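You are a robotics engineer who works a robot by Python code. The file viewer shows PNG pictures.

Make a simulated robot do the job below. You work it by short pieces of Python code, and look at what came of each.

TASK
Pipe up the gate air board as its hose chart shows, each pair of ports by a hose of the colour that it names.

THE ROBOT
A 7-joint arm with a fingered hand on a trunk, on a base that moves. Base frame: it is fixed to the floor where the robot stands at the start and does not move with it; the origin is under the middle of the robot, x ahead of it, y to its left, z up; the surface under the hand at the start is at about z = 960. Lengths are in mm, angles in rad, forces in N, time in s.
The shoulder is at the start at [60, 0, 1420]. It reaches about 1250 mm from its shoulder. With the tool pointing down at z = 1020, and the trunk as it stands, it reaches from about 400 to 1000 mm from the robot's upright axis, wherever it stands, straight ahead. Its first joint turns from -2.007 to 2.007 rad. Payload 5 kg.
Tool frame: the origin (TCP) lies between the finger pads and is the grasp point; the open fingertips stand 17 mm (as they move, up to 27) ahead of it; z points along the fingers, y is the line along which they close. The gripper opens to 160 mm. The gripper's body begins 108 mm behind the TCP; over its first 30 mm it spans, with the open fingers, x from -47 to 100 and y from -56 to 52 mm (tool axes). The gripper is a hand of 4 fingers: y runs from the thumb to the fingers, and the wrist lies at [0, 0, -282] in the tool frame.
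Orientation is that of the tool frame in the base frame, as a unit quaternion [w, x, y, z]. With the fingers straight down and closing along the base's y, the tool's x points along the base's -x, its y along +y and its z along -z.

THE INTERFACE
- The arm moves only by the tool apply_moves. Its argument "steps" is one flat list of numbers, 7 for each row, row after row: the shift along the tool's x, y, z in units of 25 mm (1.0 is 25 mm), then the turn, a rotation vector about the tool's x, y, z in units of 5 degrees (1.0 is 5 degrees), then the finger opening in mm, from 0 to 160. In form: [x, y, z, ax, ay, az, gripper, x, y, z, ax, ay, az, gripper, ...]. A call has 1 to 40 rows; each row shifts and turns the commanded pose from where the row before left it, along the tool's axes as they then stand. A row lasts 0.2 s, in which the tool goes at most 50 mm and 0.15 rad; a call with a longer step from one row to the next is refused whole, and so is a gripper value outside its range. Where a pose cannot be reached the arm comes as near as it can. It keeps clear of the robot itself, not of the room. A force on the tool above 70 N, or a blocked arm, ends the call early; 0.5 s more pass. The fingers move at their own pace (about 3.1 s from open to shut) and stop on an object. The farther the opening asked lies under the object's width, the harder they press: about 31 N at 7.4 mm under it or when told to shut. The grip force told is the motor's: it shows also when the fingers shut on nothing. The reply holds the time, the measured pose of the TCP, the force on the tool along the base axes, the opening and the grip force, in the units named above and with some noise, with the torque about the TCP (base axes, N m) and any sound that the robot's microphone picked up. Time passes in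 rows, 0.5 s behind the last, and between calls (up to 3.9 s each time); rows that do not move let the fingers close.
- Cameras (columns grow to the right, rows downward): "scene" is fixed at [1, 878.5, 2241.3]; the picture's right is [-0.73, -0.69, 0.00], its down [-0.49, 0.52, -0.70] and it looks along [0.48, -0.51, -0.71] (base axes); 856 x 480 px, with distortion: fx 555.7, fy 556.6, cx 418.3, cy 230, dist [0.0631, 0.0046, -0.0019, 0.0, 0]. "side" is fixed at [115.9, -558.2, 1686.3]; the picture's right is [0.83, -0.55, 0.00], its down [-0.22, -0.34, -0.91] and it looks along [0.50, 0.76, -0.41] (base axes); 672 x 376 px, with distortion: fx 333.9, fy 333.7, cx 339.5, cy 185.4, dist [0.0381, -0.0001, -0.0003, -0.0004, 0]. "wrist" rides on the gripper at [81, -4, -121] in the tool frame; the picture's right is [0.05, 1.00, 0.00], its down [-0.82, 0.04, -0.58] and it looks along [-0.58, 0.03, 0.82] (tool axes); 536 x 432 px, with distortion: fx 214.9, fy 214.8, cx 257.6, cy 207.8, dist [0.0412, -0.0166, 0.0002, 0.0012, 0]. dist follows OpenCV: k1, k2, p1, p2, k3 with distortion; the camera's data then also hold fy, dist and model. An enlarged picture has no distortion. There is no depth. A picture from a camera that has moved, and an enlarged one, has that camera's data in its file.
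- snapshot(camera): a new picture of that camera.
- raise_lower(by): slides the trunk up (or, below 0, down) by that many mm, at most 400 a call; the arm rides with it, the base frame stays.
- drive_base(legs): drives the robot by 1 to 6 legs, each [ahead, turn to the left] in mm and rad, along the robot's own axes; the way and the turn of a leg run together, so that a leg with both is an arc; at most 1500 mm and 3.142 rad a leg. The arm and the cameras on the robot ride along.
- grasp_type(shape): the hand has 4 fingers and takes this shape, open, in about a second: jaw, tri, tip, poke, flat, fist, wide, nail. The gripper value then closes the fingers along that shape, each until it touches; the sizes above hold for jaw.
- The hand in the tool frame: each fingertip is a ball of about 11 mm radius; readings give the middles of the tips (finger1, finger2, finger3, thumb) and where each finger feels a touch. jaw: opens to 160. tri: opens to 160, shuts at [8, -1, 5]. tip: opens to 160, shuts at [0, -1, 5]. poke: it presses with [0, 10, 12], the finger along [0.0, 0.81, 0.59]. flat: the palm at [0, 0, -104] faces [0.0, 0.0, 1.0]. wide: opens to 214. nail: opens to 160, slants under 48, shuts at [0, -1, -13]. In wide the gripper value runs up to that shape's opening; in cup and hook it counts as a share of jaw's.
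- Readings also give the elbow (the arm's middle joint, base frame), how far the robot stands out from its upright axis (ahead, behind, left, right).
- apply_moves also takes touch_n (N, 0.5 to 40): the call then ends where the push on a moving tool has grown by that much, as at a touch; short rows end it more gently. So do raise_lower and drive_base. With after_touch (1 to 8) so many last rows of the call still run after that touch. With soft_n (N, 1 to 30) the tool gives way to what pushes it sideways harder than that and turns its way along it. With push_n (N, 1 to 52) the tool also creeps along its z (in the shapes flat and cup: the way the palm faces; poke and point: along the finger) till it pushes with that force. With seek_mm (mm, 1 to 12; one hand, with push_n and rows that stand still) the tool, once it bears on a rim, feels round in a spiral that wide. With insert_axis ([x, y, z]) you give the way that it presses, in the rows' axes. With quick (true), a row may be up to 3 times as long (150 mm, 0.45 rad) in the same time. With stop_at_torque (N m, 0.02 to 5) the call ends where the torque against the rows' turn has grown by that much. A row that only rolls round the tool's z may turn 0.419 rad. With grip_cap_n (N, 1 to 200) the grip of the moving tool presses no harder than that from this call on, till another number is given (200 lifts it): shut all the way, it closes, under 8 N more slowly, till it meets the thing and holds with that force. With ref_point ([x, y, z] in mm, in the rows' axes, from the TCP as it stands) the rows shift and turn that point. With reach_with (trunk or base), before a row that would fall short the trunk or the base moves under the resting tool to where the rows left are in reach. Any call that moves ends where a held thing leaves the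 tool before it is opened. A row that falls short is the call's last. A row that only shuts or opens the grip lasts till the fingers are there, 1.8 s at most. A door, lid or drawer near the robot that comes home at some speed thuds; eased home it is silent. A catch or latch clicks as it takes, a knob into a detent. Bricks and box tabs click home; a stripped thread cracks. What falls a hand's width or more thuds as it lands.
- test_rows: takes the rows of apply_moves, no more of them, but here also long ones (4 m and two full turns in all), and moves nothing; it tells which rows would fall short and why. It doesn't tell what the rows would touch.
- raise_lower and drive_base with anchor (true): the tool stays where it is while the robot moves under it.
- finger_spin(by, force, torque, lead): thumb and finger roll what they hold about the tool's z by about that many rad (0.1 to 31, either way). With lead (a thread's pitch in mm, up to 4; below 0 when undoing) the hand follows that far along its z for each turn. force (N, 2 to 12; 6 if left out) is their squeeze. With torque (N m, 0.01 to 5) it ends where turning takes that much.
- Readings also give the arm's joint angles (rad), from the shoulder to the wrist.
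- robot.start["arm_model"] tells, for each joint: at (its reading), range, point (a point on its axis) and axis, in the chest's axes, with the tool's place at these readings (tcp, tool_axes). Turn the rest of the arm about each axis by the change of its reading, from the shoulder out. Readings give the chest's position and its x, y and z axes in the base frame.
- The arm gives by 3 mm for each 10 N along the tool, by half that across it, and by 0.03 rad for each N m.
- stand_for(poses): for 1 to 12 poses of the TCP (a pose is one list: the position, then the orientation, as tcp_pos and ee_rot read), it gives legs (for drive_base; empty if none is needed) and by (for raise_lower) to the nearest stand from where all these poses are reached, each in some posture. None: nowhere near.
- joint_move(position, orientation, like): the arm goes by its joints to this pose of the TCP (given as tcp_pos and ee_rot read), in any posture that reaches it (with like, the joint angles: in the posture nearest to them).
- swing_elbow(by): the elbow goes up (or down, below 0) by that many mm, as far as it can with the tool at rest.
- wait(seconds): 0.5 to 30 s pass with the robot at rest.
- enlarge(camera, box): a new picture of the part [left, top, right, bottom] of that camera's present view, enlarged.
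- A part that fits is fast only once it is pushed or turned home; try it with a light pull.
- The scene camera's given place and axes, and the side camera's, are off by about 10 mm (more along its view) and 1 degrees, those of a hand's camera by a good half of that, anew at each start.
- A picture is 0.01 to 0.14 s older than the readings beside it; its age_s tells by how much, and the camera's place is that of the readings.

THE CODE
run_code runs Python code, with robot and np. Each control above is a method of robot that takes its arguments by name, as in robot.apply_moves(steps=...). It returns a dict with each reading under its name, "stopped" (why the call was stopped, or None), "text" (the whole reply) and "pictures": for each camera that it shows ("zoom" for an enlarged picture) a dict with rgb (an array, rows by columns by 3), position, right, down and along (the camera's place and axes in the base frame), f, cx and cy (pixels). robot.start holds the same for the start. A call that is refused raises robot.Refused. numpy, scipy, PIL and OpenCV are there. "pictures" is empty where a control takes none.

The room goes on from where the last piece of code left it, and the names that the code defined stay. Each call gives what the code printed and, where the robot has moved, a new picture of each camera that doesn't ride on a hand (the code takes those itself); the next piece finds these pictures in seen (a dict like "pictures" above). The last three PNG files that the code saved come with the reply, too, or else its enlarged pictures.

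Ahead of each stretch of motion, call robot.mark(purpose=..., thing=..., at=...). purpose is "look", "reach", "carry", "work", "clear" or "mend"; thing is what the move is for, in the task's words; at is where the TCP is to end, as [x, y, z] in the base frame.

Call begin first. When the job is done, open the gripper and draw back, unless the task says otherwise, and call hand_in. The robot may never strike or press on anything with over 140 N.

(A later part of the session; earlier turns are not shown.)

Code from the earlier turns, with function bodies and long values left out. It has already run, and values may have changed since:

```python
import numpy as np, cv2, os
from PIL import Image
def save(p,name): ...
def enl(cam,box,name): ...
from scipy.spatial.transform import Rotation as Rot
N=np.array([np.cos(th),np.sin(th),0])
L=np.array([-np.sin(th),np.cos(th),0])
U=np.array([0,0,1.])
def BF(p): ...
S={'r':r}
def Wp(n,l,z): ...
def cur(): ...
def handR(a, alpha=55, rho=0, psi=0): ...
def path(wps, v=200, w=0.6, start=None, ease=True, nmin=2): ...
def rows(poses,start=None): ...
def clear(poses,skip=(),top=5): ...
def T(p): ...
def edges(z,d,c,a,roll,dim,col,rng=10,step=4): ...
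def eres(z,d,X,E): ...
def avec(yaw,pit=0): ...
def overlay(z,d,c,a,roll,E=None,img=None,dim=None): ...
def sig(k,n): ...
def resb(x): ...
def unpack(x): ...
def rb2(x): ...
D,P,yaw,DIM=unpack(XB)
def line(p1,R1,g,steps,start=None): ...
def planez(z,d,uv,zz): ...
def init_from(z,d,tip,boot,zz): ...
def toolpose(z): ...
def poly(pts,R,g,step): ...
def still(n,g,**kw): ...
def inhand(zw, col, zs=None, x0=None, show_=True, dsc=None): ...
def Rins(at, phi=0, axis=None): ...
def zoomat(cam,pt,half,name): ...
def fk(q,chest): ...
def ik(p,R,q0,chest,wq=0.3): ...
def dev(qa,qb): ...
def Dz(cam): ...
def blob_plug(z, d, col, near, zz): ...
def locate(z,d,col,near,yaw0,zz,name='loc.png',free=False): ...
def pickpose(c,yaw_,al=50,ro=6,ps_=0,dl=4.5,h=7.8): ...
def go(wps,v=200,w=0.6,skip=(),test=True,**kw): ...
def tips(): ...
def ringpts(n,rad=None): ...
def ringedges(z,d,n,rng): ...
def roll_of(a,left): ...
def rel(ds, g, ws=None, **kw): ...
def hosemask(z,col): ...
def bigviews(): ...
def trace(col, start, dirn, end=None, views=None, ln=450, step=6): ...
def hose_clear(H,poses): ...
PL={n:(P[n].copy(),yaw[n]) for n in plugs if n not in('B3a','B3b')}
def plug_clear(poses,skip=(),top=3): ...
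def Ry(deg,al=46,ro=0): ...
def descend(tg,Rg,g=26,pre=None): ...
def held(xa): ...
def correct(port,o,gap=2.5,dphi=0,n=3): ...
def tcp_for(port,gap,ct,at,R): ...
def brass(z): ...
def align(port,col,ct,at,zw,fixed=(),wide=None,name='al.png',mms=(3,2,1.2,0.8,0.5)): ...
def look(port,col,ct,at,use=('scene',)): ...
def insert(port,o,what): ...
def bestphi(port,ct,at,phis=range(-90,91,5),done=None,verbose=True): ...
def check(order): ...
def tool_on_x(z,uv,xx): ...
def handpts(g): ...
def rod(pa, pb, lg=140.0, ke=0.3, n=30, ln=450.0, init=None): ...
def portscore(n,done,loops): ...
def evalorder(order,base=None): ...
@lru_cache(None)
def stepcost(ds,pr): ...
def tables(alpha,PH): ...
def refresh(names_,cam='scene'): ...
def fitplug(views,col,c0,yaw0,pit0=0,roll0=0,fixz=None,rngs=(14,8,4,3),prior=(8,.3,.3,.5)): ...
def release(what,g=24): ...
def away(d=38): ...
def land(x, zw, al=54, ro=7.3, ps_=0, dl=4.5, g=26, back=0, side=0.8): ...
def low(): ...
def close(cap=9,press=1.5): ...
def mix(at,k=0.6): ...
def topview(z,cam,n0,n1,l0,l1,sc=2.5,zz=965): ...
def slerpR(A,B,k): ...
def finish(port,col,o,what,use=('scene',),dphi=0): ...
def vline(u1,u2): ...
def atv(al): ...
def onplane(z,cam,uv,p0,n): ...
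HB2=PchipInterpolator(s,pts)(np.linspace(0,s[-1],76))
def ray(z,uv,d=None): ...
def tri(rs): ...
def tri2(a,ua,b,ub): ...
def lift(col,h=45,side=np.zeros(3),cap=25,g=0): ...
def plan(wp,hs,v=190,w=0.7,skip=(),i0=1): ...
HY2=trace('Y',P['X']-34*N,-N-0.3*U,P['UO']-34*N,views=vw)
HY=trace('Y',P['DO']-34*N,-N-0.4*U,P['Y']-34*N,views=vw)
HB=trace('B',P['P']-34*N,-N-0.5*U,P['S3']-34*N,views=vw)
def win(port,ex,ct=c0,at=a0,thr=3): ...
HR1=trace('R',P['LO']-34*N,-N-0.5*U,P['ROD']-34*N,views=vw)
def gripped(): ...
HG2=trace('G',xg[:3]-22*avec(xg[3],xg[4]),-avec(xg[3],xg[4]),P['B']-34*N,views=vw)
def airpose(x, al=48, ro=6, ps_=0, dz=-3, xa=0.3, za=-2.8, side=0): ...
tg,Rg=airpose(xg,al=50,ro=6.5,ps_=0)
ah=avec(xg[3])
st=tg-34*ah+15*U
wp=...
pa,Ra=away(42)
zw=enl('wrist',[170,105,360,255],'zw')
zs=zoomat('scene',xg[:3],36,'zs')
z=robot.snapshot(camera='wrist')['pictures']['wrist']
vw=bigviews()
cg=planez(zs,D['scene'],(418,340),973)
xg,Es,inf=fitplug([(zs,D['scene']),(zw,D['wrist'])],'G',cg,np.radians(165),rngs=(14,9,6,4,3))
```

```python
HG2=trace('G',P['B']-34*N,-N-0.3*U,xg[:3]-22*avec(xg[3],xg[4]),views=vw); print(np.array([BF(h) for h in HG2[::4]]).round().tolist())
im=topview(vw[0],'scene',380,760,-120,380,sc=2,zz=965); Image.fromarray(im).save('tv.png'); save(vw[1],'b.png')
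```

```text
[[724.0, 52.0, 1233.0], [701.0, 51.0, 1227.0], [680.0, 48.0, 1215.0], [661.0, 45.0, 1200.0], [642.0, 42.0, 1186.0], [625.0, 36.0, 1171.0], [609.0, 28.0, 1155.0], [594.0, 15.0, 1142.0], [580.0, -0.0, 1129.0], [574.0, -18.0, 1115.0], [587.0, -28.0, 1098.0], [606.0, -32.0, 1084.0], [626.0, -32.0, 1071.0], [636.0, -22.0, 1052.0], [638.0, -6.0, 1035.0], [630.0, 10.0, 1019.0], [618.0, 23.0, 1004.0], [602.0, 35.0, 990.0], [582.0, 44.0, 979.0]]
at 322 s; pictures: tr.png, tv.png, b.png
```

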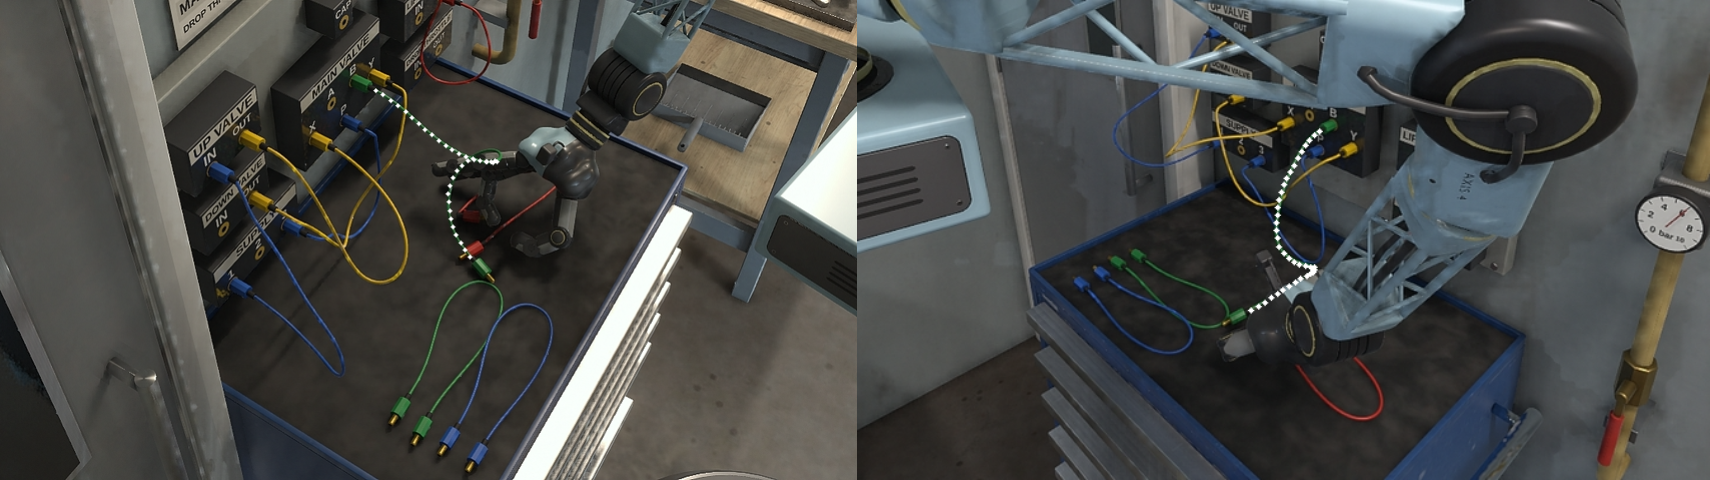

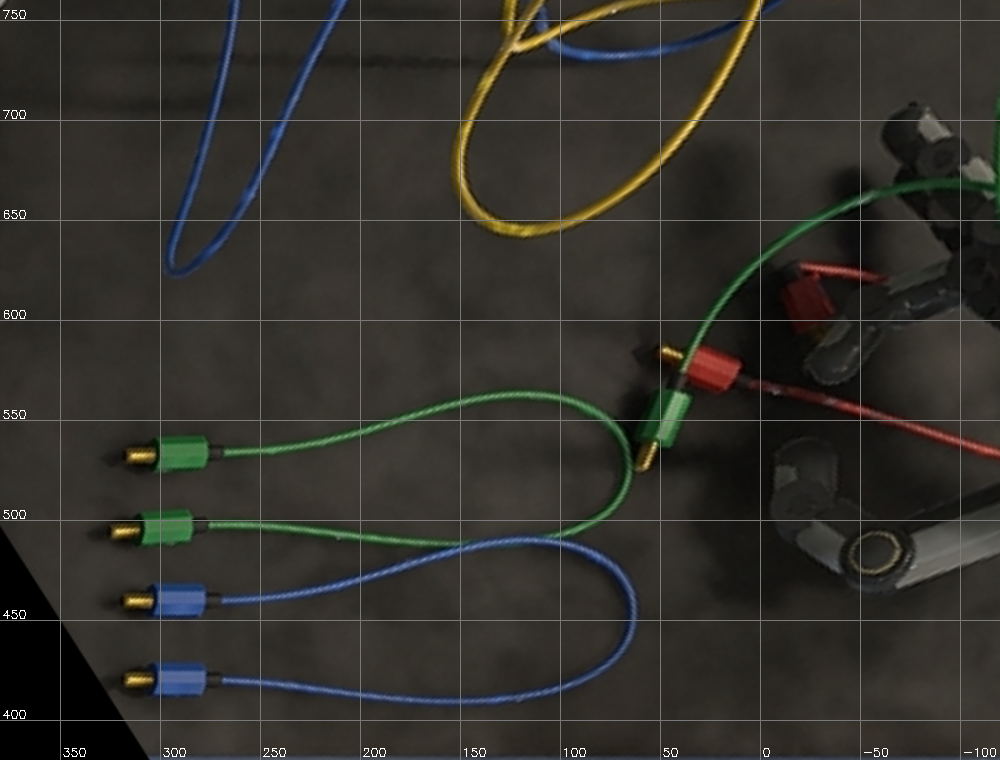

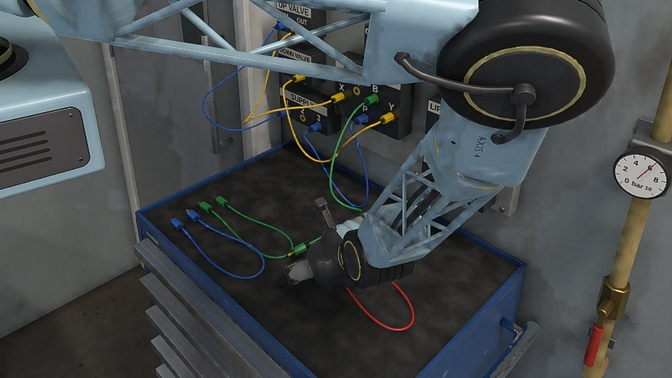

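```python
c=xg[:3].copy(); yr=xg[3]-np.pi
tg,Rg=pickpose(c,yr,al=50,ro=6.5,ps_=13,dl=4); p_,R_=cur()
print(plug_clear([(tg,Rg,25)],skip=('G2a',)),hose_clear(HG2[:-4],[(tg,Rg,25)]))
wp=[(p_-22*ah-14*N+10*U,slerpR(R_,Rg,0.12),26),(Wp(512,10,1003),slerpR(R_,Rg,0.6),26),(tg+25*U,Rg,25)]
ps=plan(wp,dict(G2=HG2[:-4],Y2=HY2),v=150,w=0.75)
Rd=handR(avec(np.radians(-66)),50,6.5,0); td=Wp(590,222,968.5)
ps2=path([(tg+25*U,Rg,0),(td+25*U,Rd,0),(td,Rd,0)],start=(tg,Rg))
print(hose_clear(HB2,ps2)[:2],hose_clear(HY2,ps2)[:2],plug_clear(ps2,skip=('G2a',)))
print(robot.test_rows(steps=rows(ps+ps2))['text'][:200])
```

```text
[((16.8, 0), ('nail', 'R2b')), ((21.2, 0), ('th', 'R2b')), ((21.8, 0), ('f2', 'R2b'))] [((30, 0, 71), 'nail'), ((35, 0, 71), 'th'), ((43, 0, 71), 'f2'), ((81, 0, 30), 'cam')]
rows 15
G2 [((31, 0, 50), 'f1'), ((33, 13, 71), 'nail')]
Y2 [((114, 13, 32), 'palm'), ((130, 13, 25), 'cam')]
[((12.1, 12), ('nail', 'G2a')), ((16.7, 11), ('th', 'G2a')), ((23.8, 13), ('f2', 'G2a'))]
[((23.0, 0), ('f3', 'tray')), ((24.4, 0), ('nail', 'tray')), ((25.4, 0), ('th', 'tray'))]
every row is in reach
[((-9, 7, 45), 'wr'), ((11, 7, 55), 'palm')] [((14, 6, 39), 'cam'), ((45, 4, 38), 'palm')] [((21.1, 8), ('f3', 'G1b')), ((21.2, 0), ('nail', 'R2b')), ((24.9, 0), ('th', 'R2b'))]
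every row is in reach
fingertips at the last pose, as now bent (base frame): [[443.0, 260.0, 1015.0], [512.0, 331.0, 980.0], [417.0, 290.0, 970.0], [553.0, 361.0, 975.0]]
at 322 s; pictures: scene, side
```

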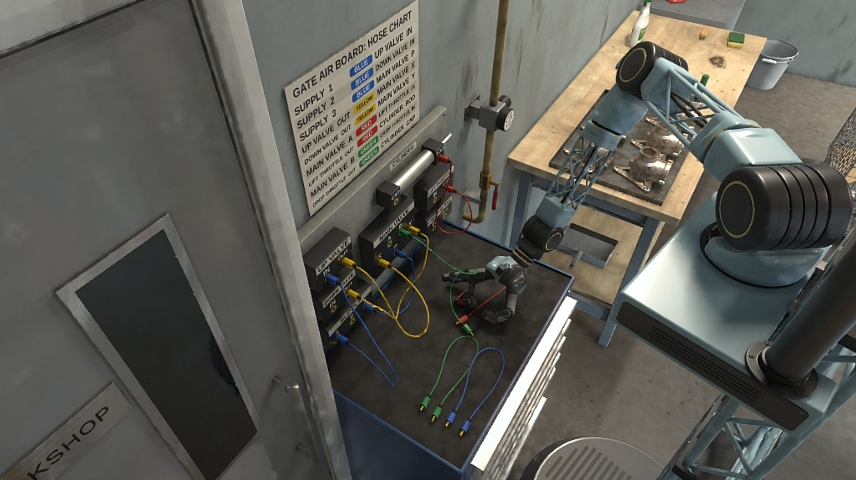

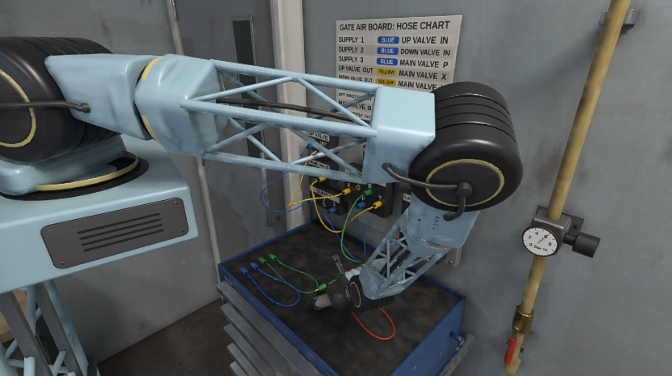

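```python
robot.mark(purpose='mend',thing='turn the green plug round so that it can be gripped',at=tg.round().tolist())
go(wp,v=150,w=0.75)
zw=enl('wrist',[170,125,360,275],'zw')
zd=zoomat('side',c,30,'zd')
x,Es,inf=fitplug([(zw,D['wrist'])],'G',xg[:3],xg[3],rngs=(20,12,8,5,3)); print(BF(x[:3]),np.degrees(x[3:]).round(1),inf)
Image.fromarray(overlay(zw,D['wrist'],x[:3],avec(x[3],x[4]),x[5],Es[0])).save('loc.png')
```

```text
[((17.9, 0), ('f3', 'tray')), ((19.3, 0), ('nail', 'tray')), ((20.3, 0), ('th', 'tray'))]
t 329.6 stop None tcpBF [550.6  49.7 994.7] F [0.7 1.1 0.1] w 25.6 gf 0.1 q [-0.12  1.62  0.47  2.05  0.68 -1.57  1.35]
   fingertips: [[29.6, 123.6, -14.0], [0.1, 22.4, -12.4], [-30.0, 124.7, -14.8], [-0.4, -26.4, -13.9]]
   joints allow a turn about the tool's z of: [1.571, -5.411]
   err [-0.7  1.5  1.6] [ 0.12  0.16 -0.59]
[550.3  55.  971.4] [178.5  -1.2   4.7] {'n': 75}
at 330 s; pictures: scene, side, zw.png, zd.png, loc.png
```

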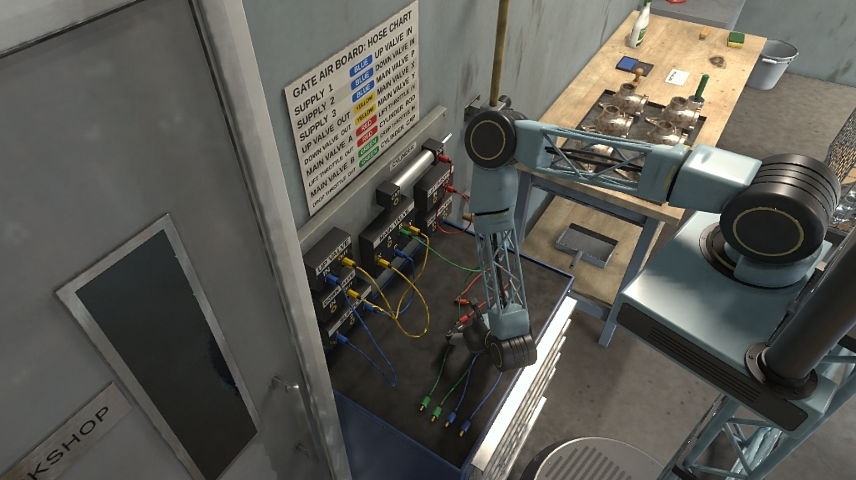

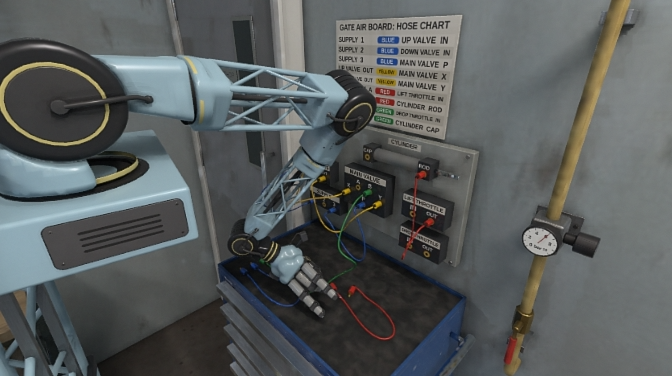

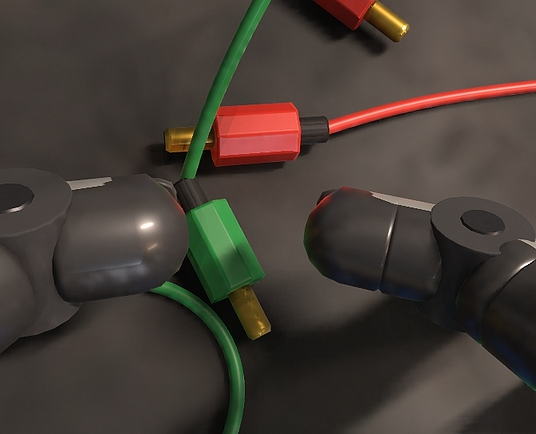

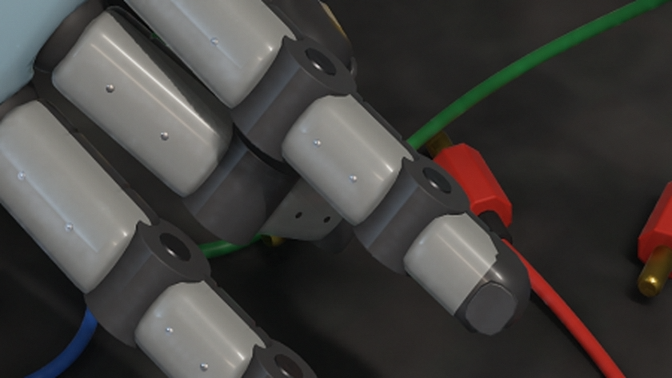

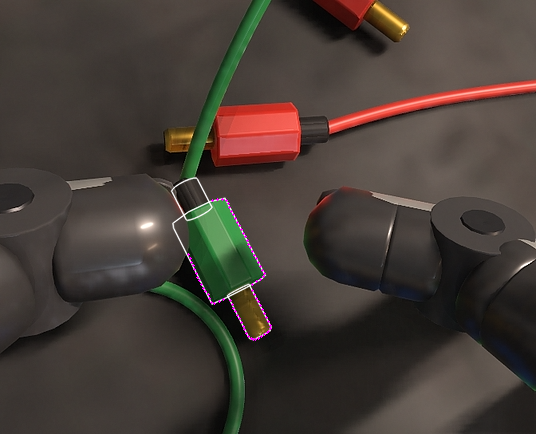

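```python
xr=x.copy(); xr[3]=x[3]-np.pi
land(xr,zw,al=50,ro=6.5,ps_=24,dl=3.5,side=2.8,g=26)
print(low())
if low()<979: close()
zw=enl('wrist',[170,125,360,275],'zw')
```

```text
shift [3.2 0.7 0. ] h 25.9 turn 5.0
t 331.9 stop stopped in row 8: the force on the tool changed by as much as was asked; the commanded pose now lies on the row's line, as far along as the tool got tcpBF [555.2  52.2 970. ] F [-1.5 -0.8  3.5] w 25.9 gf 0.0 q [-0.14  1.65  0.41  2.02  0.6  -1.54  1.34]
   fingertips: [[29.6, 123.6, -14.0], [0.1, 23.3, -11.6], [-30.4, 124.5, -14.9], [-0.6, -25.8, -14.2]]
   touch: [-, -, [-38.3, 123.7, -9.1], -]
   joints allow a turn about the tool's z of: [1.396, -4.363]
   stopped in row 8: the force on the tool changed by as much as was asked; the commanded pose now lies on the row's line, as far along as the tool got
tips [[511.5, -59.1, 1015.2], [537.6, 35.9, 980.1], [473.4, -47.6, 970.3], [556.4, 81.1, 975.8]]
977.9214441833643
t 334.0 stop None tcpBF [555.7  51.  970. ] F [-1.1 -0.8  8.3] w 8.9 gf 8.7 q [-0.14  1.65  0.42  2.02  0.61 -1.54  1.33]
   mean force: [-0.34, 0.06, 7.58]
   fingertips: [[29.8, 102.7, 0.9], [0.2, 12.8, -11.3], [-30.0, 121.5, -11.3], [0.5, -19.2, -14.2]]
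   touch: [-, [-4.3, 5.3, -4.7], [-37.3, 120.8, -6.5], [-2.2, -11.9, -4.5]]
   joints allow a turn about the tool's z of: [1.396, -4.363]
tips [[530.6, -47.0, 1004.8], [543.0, 44.1, 979.0], [477.3, -47.2, 969.7], [555.1, 73.8, 977.1]]
at 334 s; pictures: scene, side, zw.png
```

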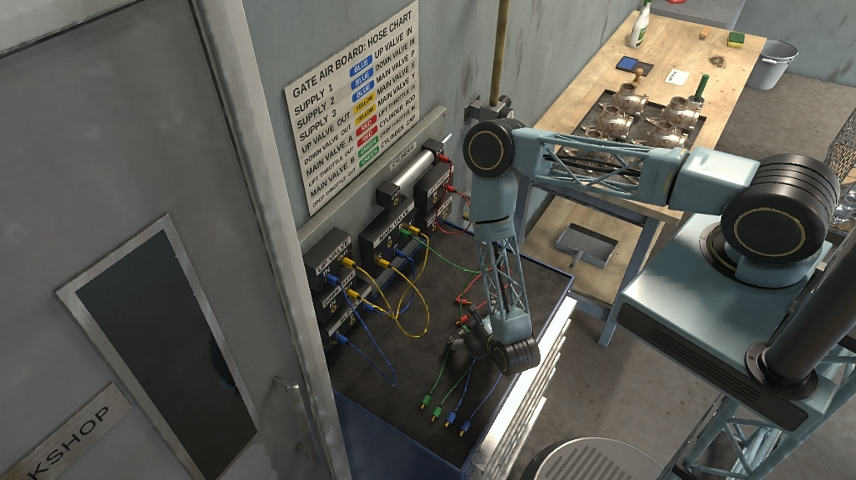

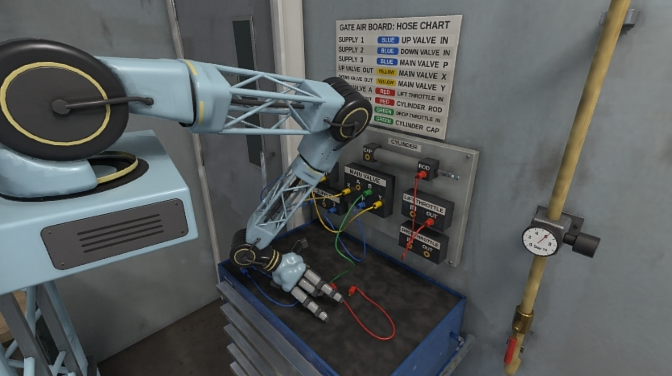

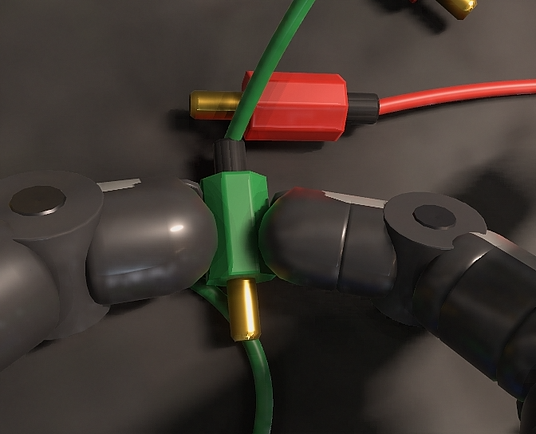

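```python
p_,R_=cur()
Rd=handR(avec(np.radians(-72)),50,6.5,0); td=Wp(588,206,968.5)
robot.mark(purpose='mend',thing='lay the green plug down turned round',at=td.round().tolist())
r=rel([6*U,10*U+3*L,8*U+10*L],0,grip_cap_n=14)
zw=enl('wrist',[150,125,380,310],'zw')
```

```text
t 335.2 stop None tcpBF [556.5  64.6 989.6] F [ 0.2 -0.   0.6] w 6.0 gf 6.3 q [-0.15  1.62  0.44  2.06  0.62 -1.56  1.33]
   fingertips: [[30.4, 94.7, 3.4], [0.3, 13.2, -11.5], [-30.7, 100.3, 2.1], [-0.6, -18.7, -13.0]]
   touch: [-, [-4.0, 5.5, -3.4], -, [-2.0, -9.6, -2.5]]
   joints allow a turn about the tool's z of: [1.571, -4.887]
at 335 s; pictures: scene, side, zw.png
```

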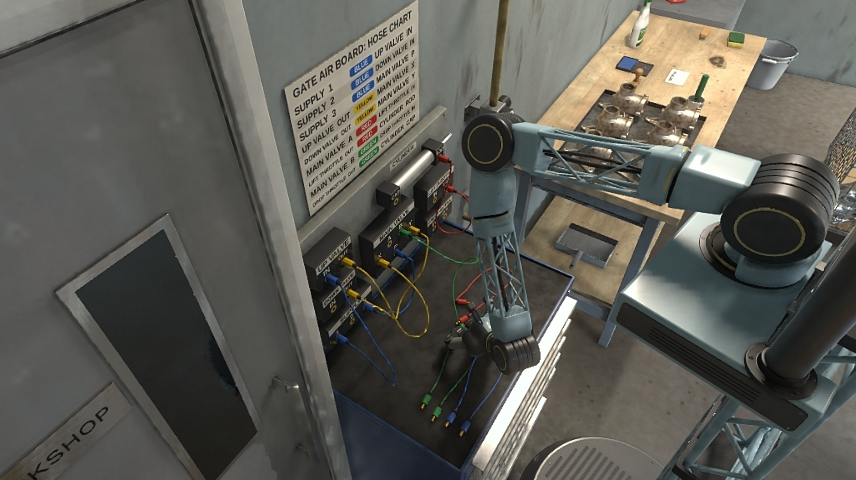

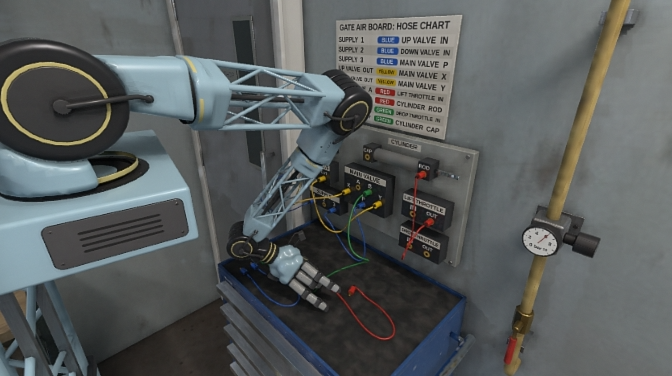

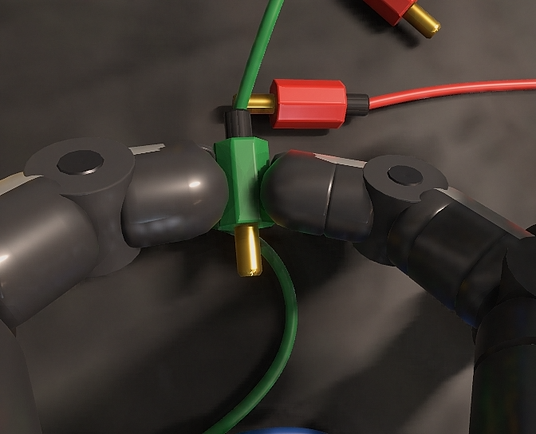

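```python
p_,R_=cur()
wp=[(Wp(568,140,996),slerpR(R_,Rd,0.6),0),(td+20*U,Rd,0),(td+7*U,Rd,0)]
go(wp,v=120,w=0.65)
r=rel([-1.8*U]*6,0,touch_n=3); tips()
vw=bigviews(); save(vw[0],'a.png'); save(vw[1],'b.png')
zw=enl('wrist',[150,125,380,310],'zw')
```

```text
[((-9.9, 9), ('f3', 'tray')), ((8.7, 9), ('nail', 'tray')), ((9.7, 9), ('th', 'tray'))]
t 338.5 stop None tcpBF [586.7 205.7 980.3] F [ 4.5 -2.6 11.8] w 5.9 gf 14.5 q [-0.3   1.81  0.87  1.4   1.3  -1.74  1.3 ]
   fingertips: [[30.5, 94.9, 3.7], [0.3, 13.2, -11.5], [-30.5, 97.4, 3.0], [-0.6, -18.7, -13.0]]
   touch: [-, [-3.1, 5.6, -3.3], [-37.6, 95.8, 9.5], [-2.0, -10.5, -1.5]]
   joints allow a turn about the tool's z of: [1.571, -4.363]
   err [-1.3 -0.3  4.8] [-0.86  1.34  0.86]
t 339.6 stop stopped in row 3: the force on the tool changed by as much as was asked; the commanded pose now lies on the row's line, as far along as the tool got tcpBF [588.2 206.9 981.9] F [ 0.9 -0.1  4.3] w 4.7 gf 14.0 q [-0.3   1.81  0.87  1.4   1.31 -1.74  1.27]
   fingertips: [[30.5, 94.9, 3.7], [0.3, 13.2, -11.5], [-29.8, 97.3, 4.6], [-0.6, -18.7, -13.0]]
   touch: [-, [-3.3, 5.1, -2.6], -, [-3.5, -9.4, -2.5]]
   joints allow a turn about the tool's z of: [1.745, -4.189]
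   stopped in row 3: the force on the tool changed by as much as was asked; the commanded pose now lies on the row's line, as far along as the tool got
tips [[510.4, 155.7, 1017.6], [574.2, 211.1, 991.5], [488.5, 188.3, 971.8], [603.3, 223.2, 986.7]]
at 340 s; pictures: scene, side, a.png, b.png, zw.png
```

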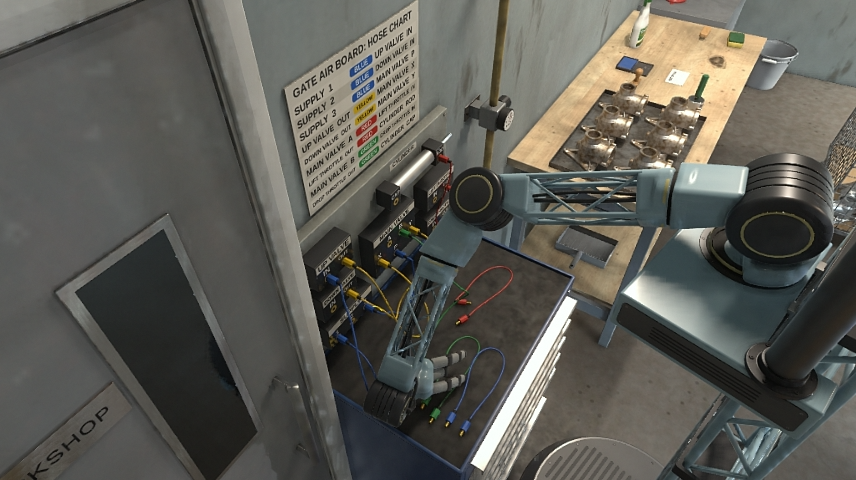

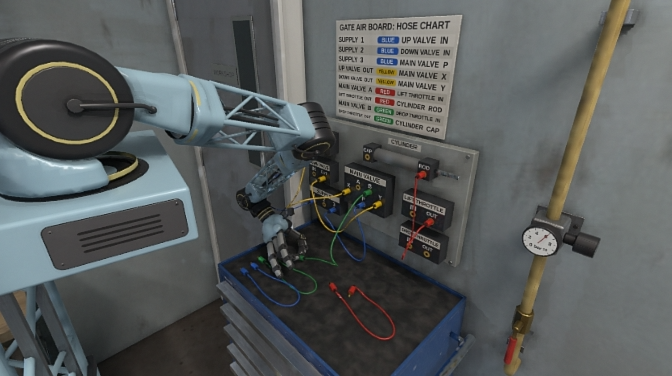

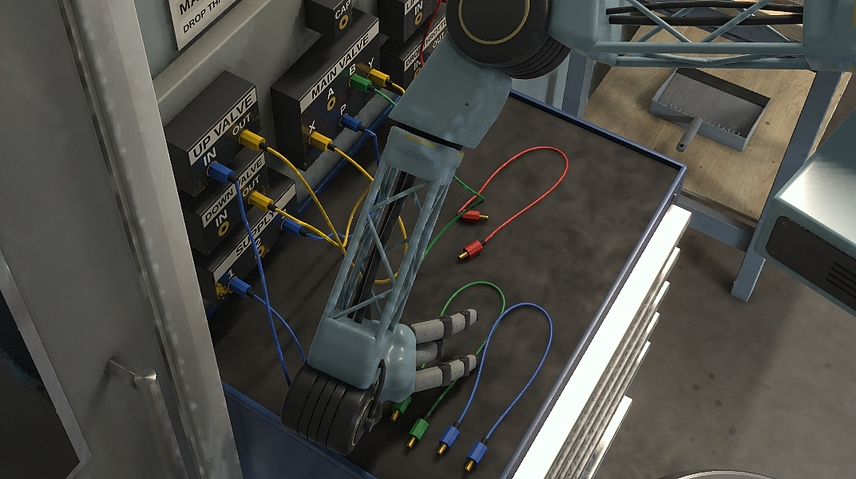

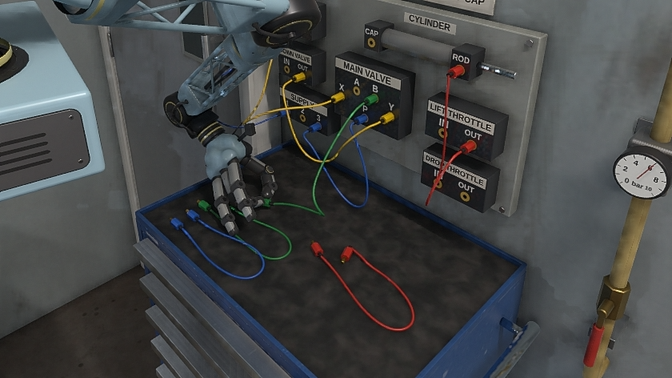

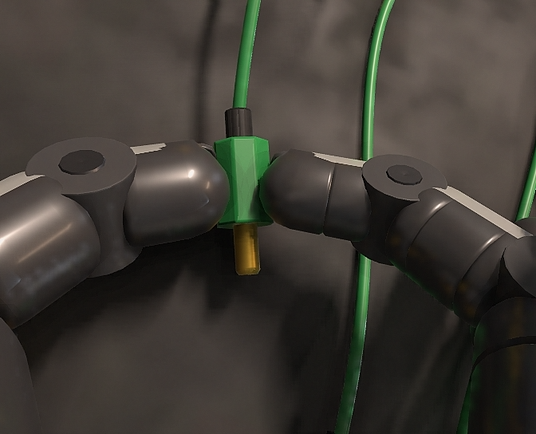

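```python
a_=avec(np.radians(-72)); w_=-a_*np.radians(5.5)
p_,R_=cur(); Rn=Rot.from_rotvec(w_).as_matrix()@R_
clear([(p_-8.5*U,Rn,0)],top=4)
r=rel([-1.5*U,-3*U,-2.5*U,-1.5*U],0,[w_*0.35,w_*0.35,w_*0.3,0*w_],touch_n=6); tips()
robot.mark(purpose='clear',thing='green plug laid down',at=(p_+30*U).round().tolist())
r=rel([0*U],22); 
zw=enl('wrist',[150,125,380,310],'zw')
```

```text
[((1.2, 0), ('th', 'tray')), ((1.7, 0), ('f3', 'tray')), ((5.4, 0), ('nail', 'tray')), ((13.9, 0), ('f2', 'tray'))]
t 340.8 stop None tcpBF [587.3 205.9 972.5] F [ 0.5 -0.7  3.9] w 4.7 gf 13.6 q [-0.32  1.83  0.88  1.33  1.35 -1.74  1.17]
   fingertips: [[30.5, 94.9, 3.7], [0.3, 13.2, -11.5], [-30.0, 95.2, 3.5], [-0.6, -18.7, -13.0]]
   touch: [-, [-3.5, 4.4, -1.2], -, [-3.2, -10.0, -2.3]]
   joints allow a turn about the tool's z of: [1.745, -4.189]
tips [[512.8, 156.1, 1016.3], [574.1, 210.4, 983.2], [488.8, 189.1, 971.6], [602.8, 222.3, 975.5]]
t 343.0 stop None tcpBF [586.9 207.4 973.2] F [-0.8  0.7  1.1] w 21.4 gf 0.1 q [-0.32  1.83  0.88  1.33  1.36 -1.74  1.16]
   mean force: [-0.09, -0.12, 0.9]
   fingertips: [[30.2, 119.3, -9.6], [0.4, 21.7, -11.1], [-30.2, 123.3, -14.9], [0.0, -22.9, -13.8]]
   touch: [-, -, -, [-10.9, -49.0, -12.4]]
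   joints allow a turn about the tool's z of: [1.745, -4.189]
at 343 s; pictures: scene, side, zw.png
```

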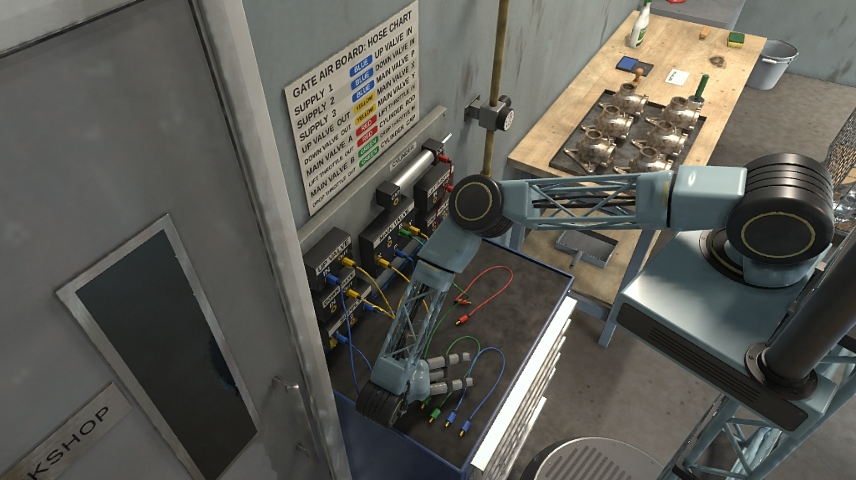

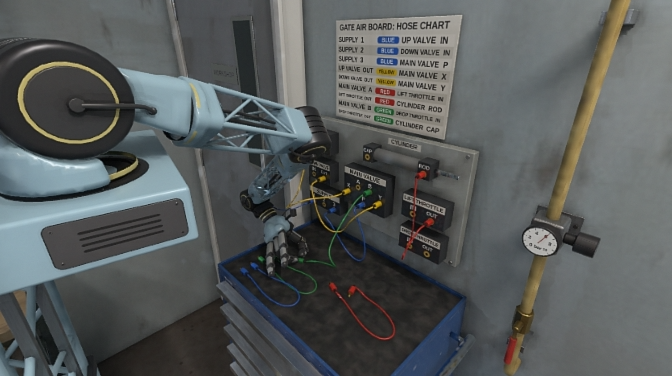

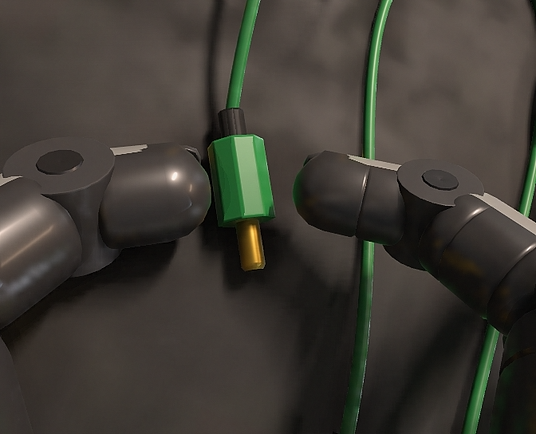

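```python
x,Es,inf=fitplug([(zw,D['wrist'])],'G',Wp(592,213,971),np.radians(115),rngs=(16,10,6,4,3)); print(BF(x[:3]),np.degrees(x[3:]).round(1),inf)
PL['G2a']=(x[:3],x[3]); xg=x.copy(); vw=bigviews()
HG2=trace('G',P['B']-34*N,-N-0.3*U,xg[:3]-22*avec(xg[3]),views=vw); print(np.array([BF(h) for h in HG2[::5]]).round().tolist())
for ps_ in (22,28,34):
    tg,Rg=pickpose(xg[:3],xg[3],al=52,ro=6.9,ps_=ps_,dl=5.5); ps=[(tg,Rg,27)]
    print(ps_,plug_clear(ps,skip=('G2a',),top=2),hose_clear(HG2[:-6],ps)[:3],hose_clear(HY2,ps)[:1],hose_clear(HY,ps)[:1],hose_clear(HB,ps)[:1],BF(tg+Rg@np.array([-30,125,-15])))
```

```text
[588.9 209.4 971.4] [119.7  -2.4  27.8] {'n': 63}
[[724.0, 52.0, 1233.0], [696.0, 50.0, 1222.0], [670.0, 50.0, 1207.0], [647.0, 51.0, 1188.0], [628.0, 53.0, 1165.0], [607.0, 53.0, 1143.0], [587.0, 51.0, 1121.0], [570.0, 41.0, 1099.0], [568.0, 28.0, 1074.0], [583.0, 33.0, 1049.0], [597.0, 54.0, 1034.0], [604.0, 80.0, 1020.0], [609.0, 106.0, 1007.0], [609.0, 134.0, 997.0], [605.0, 162.0, 984.0], [602.0, 189.0, 972.0]]
22 [((42.6, 0), ('palm', 'R2b')), ((67.1, 0), ('th', 'G1a'))] [((-17, 0, 31), 'wr'), ((-11, 0, 58), 'palm'), ((21, 0, 61), 'f3')] [((79, 0, 32), 'cam')] [((24, 0, 33), 'f1')] [((28, 0, 62), 'f1')] [721.9 201.6 969.2]
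28 [((47.1, 0), ('palm', 'R2b')), ((62.1, 0), ('th', 'G1a'))] [((-27, 0, 33), 'wr'), ((-2, 0, 52), 'palm'), ((12, 0, 61), 'f3')] [((77, 0, 32), 'cam')] [((22, 0, 33), 'f1')] [((26, 0, 62), 'f1')] [720.9 188.  969.2]
34 [((46.7, 0), ('palm', 'R2b')), ((56.9, 0), ('th', 'G1a'))] [((-29, 0, 35), 'wr'), ((1, 0, 58), 'palm'), ((3, 0, 60), 'f3')] [((76, 0, 32), 'cam')] [((22, 0, 34), 'f1')] [((23, 0, 61), 'f1')] [718.5 174.6 969.2]
at 343 s; pictures: tr.png
```

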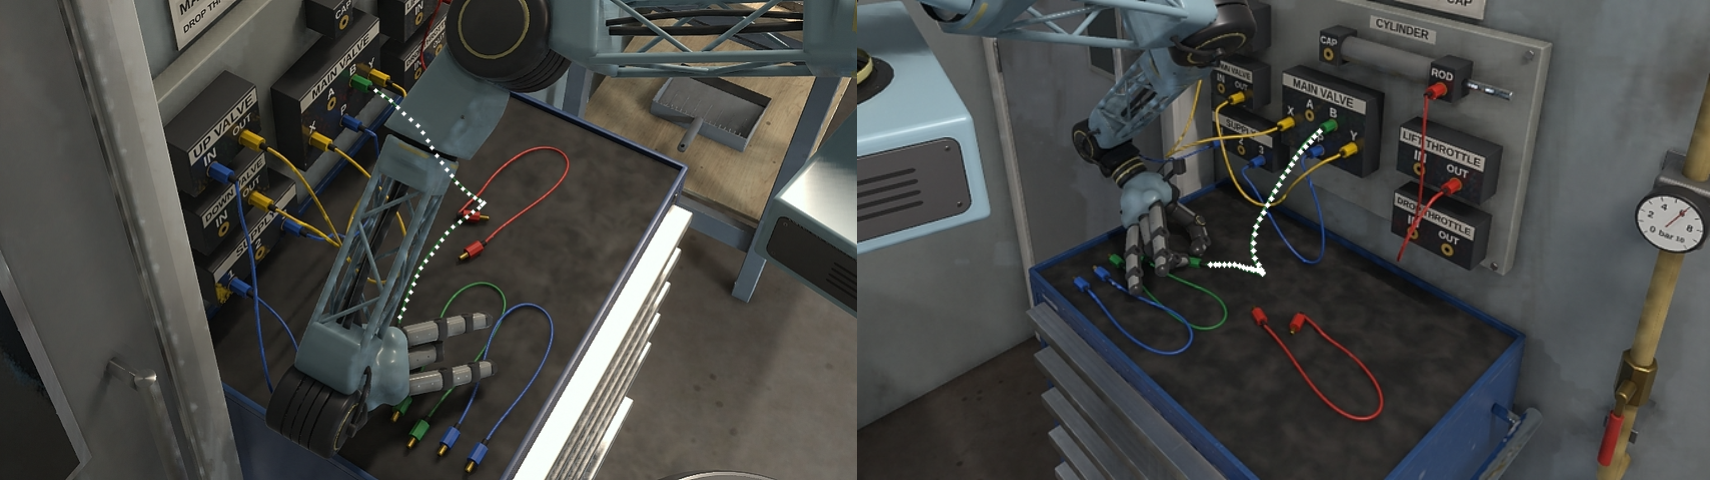

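```python
for al,ro in ((52,6.9),(44,5.6),(38,4.6)):
  for ps_ in (34,40,46,52):
    tg,Rg=pickpose(xg[:3],xg[3],al=al,ro=ro,ps_=ps_,dl=5.5); ps=[(tg,Rg,32)]
    print(al,ps_,plug_clear(ps,skip=('G2a',),top=1),hose_clear(HG2[:-6],ps)[:3],hose_clear(HY2,ps)[:1],hose_clear(HY,ps)[:1])
zd=zoomat('side',xg[:3],30,'zd')
```

```text
52 34 [((46.7, 0), ('palm', 'R2b'))] [((-29, 0, 35), 'wr'), ((1, 0, 58), 'palm'), ((3, 0, 60), 'f3')] [((76, 0, 32), 'cam')] [((22, 0, 34), 'f1')]
52 40 [((48.9, 0), ('palm', 'R2b'))] [((-17, 0, 35), 'wr'), ((-9, 0, 57), 'palm'), ((-5, 0, 59), 'f3')] [((74, 0, 32), 'cam')] [((22, 0, 34), 'f1')]
52 46 [((45.5, 0), ('th', 'G1a'))] [((-9, 0, 57), 'palm'), ((-6, 0, 59), 'f3'), ((-1, 0, 36), 'wr')] [((73, 0, 32), 'cam')] [((24, 0, 35), 'f1')]
52 52 [((40.5, 0), ('th', 'G1a'))] [((-11, 0, 60), 'f3'), ((2, 0, 56), 'palm'), ((15, 0, 37), 'wr')] [((71, 0, 33), 'cam')] [((25, 0, 36), 'f1')]
44 34 [((56.0, 0), ('th', 'G1a'))] [((-19, 0, 31), 'wr'), ((10, 0, 58), 'palm'), ((12, 0, 60), 'f3')] [((62, 0, 35), 'cam')] [((22, 0, 33), 'f1')]
44 40 [((50.5, 0), ('th', 'G1a'))] [((-6, 0, 32), 'wr'), ((4, 0, 57), 'palm'), ((7, 0, 59), 'f3')] [((61, 0, 35), 'cam')] [((22, 0, 34), 'f1')]
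44 46 [((45.2, 0), ('th', 'G1a'))] [((3, 0, 57), 'palm'), ((5, 0, 61), 'f3'), ((7, 0, 33), 'wr')] [((59, 0, 35), 'cam')] [((23, 0, 34), 'f1')]
44 52 [((40.2, 0), ('th', 'G1a'))] [((-1, 0, 60), 'f3'), ((8, 0, 56), 'palm'), ((21, 0, 33), 'wr')] [((58, 0, 35), 'cam')] [((25, 0, 35), 'f1')]
38 34 [((55.7, 0), ('th', 'G1a'))] [((-6, 0, 28), 'wr'), ((20, 0, 59), 'palm'), ((21, 0, 60), 'f3')] [((53, 0, 35), 'cam')] [((23, 0, 33), 'f1')]
38 40 [((50.3, 0), ('th', 'G1a'))] [((5, 0, 30), 'wr'), ((15, 0, 58), 'palm'), ((17, 0, 60), 'f3')] [((52, 0, 36), 'cam')] [((22, 0, 33), 'f1')]
38 46 [((45.0, 0), ('th', 'G1a'))] [((12, 0, 61), 'f3'), ((14, 0, 57), 'palm'), ((16, 0, 30), 'wr')] [((51, 0, 36), 'cam')] [((22, 0, 34), 'f1')]
38 52 [((40.0, 0), ('th', 'G1a'))] [((8, 0, 60), 'f3'), ((16, 0, 57), 'palm'), ((26, 0, 65), 'f2')] [((51, 0, 36), 'cam')] [((24, 0, 35), 'f1')]
at 343 s; pictures: zd.png
```

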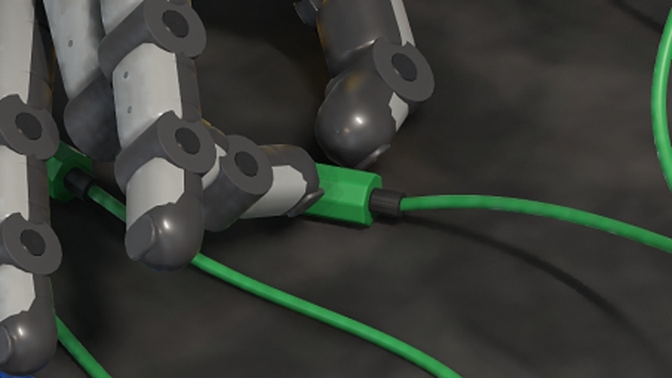

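```python
tg,Rg=pickpose(xg[:3],xg[3],al=44,ro=5.6,ps_=44,dl=5.5); p_,R_=cur()
wp=[(p_+24*U-3*N,R_,24),(Wp(535,235,1012),Ry(-30,46,6),28),(Wp(497,245,1016),Ry(30,44,6),32),(Wp(520,232,1013),Ry(70,44,5.6),32),(tg+34*U-18*N+8*L,Rg,32),(tg+24*U,Rg,32)]
ps=plan(wp,dict(G2=HG2[:-3],Y2=HY2,Y1=HY),v=170,w=0.72,skip=('G2a',))
```

```text
rows 23
G2 [((14, 16, 65), 'f3'), ((16, 21, 30), 'wr')]
Y2 [((4, 1, 39), 'cam'), ((52, 0, 40), 'palm')]
Y1 [((4, 21, 33), 'f1'), ((42, 20, 38), 'f3')]
[((32.3, 6), ('th', 'G1a')), ((34.4, 13), ('th', 'B1a')), ((34.6, 9), ('th', 'G1b'))]
[((23.3, 21), ('f3', 'tray')), ((24.1, 21), ('nail', 'tray')), ((26.3, 21), ('th', 'tray'))]
every row is in reach
at 343 s; pictures: scene, side
```

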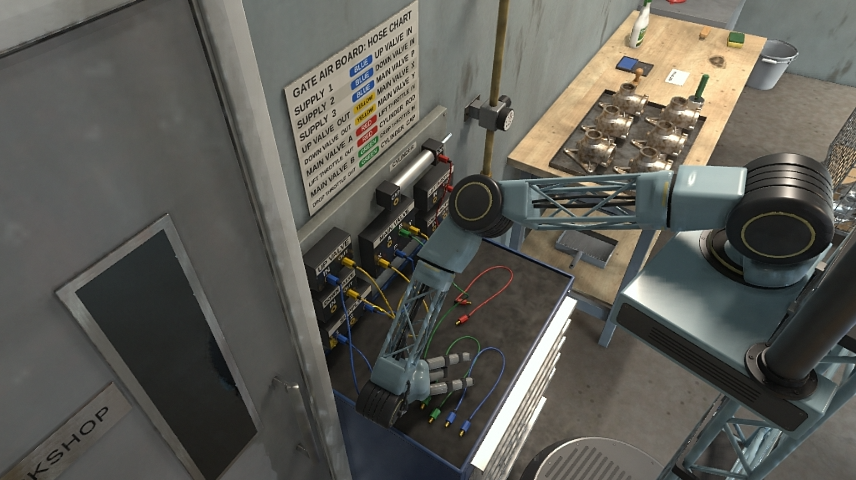

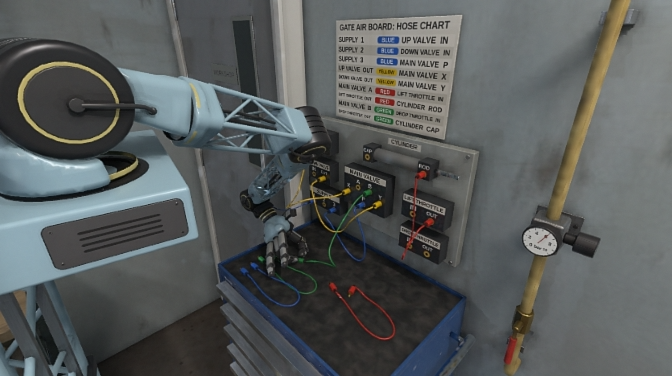

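```python
robot.mark(purpose='reach',thing='other plug of the green hose',at=tg.round().tolist())
go(wp[:4],v=170,w=0.72)
vw=bigviews(); save(vw[0],'a.png'); z=robot.snapshot(camera='wrist')['pictures']['wrist']; save(z,'w.png')
zs=zoomat('scene',xg[:3],40,'zs')
```

```text
[((11.0, 0), ('th', 'tray')), ((15.2, 0), ('nail', 'tray')), ((27.4, 0), ('f2', 'tray'))]
t 347.5 stop None tcpBF [ 521.1  230.  1009.8] F [0.1 0.3 0. ] w 31.2 gf 0.0 q [-0.4   1.38 -0.03  2.12 -0.72 -1.05  1.11]
   fingertips: [[29.8, 125.2, -15.3], [0.1, 26.8, -12.0], [-30.2, 123.3, -14.9], [0.1, -27.4, -14.1]]
   joints allow a turn about the tool's z of: [3.665, -2.793]
   err [ 1.1 -2.  -3.2] [ 0.36 -0.96 -0.48]
at 348 s; pictures: scene, side, a.png, w.png, zs.png
```

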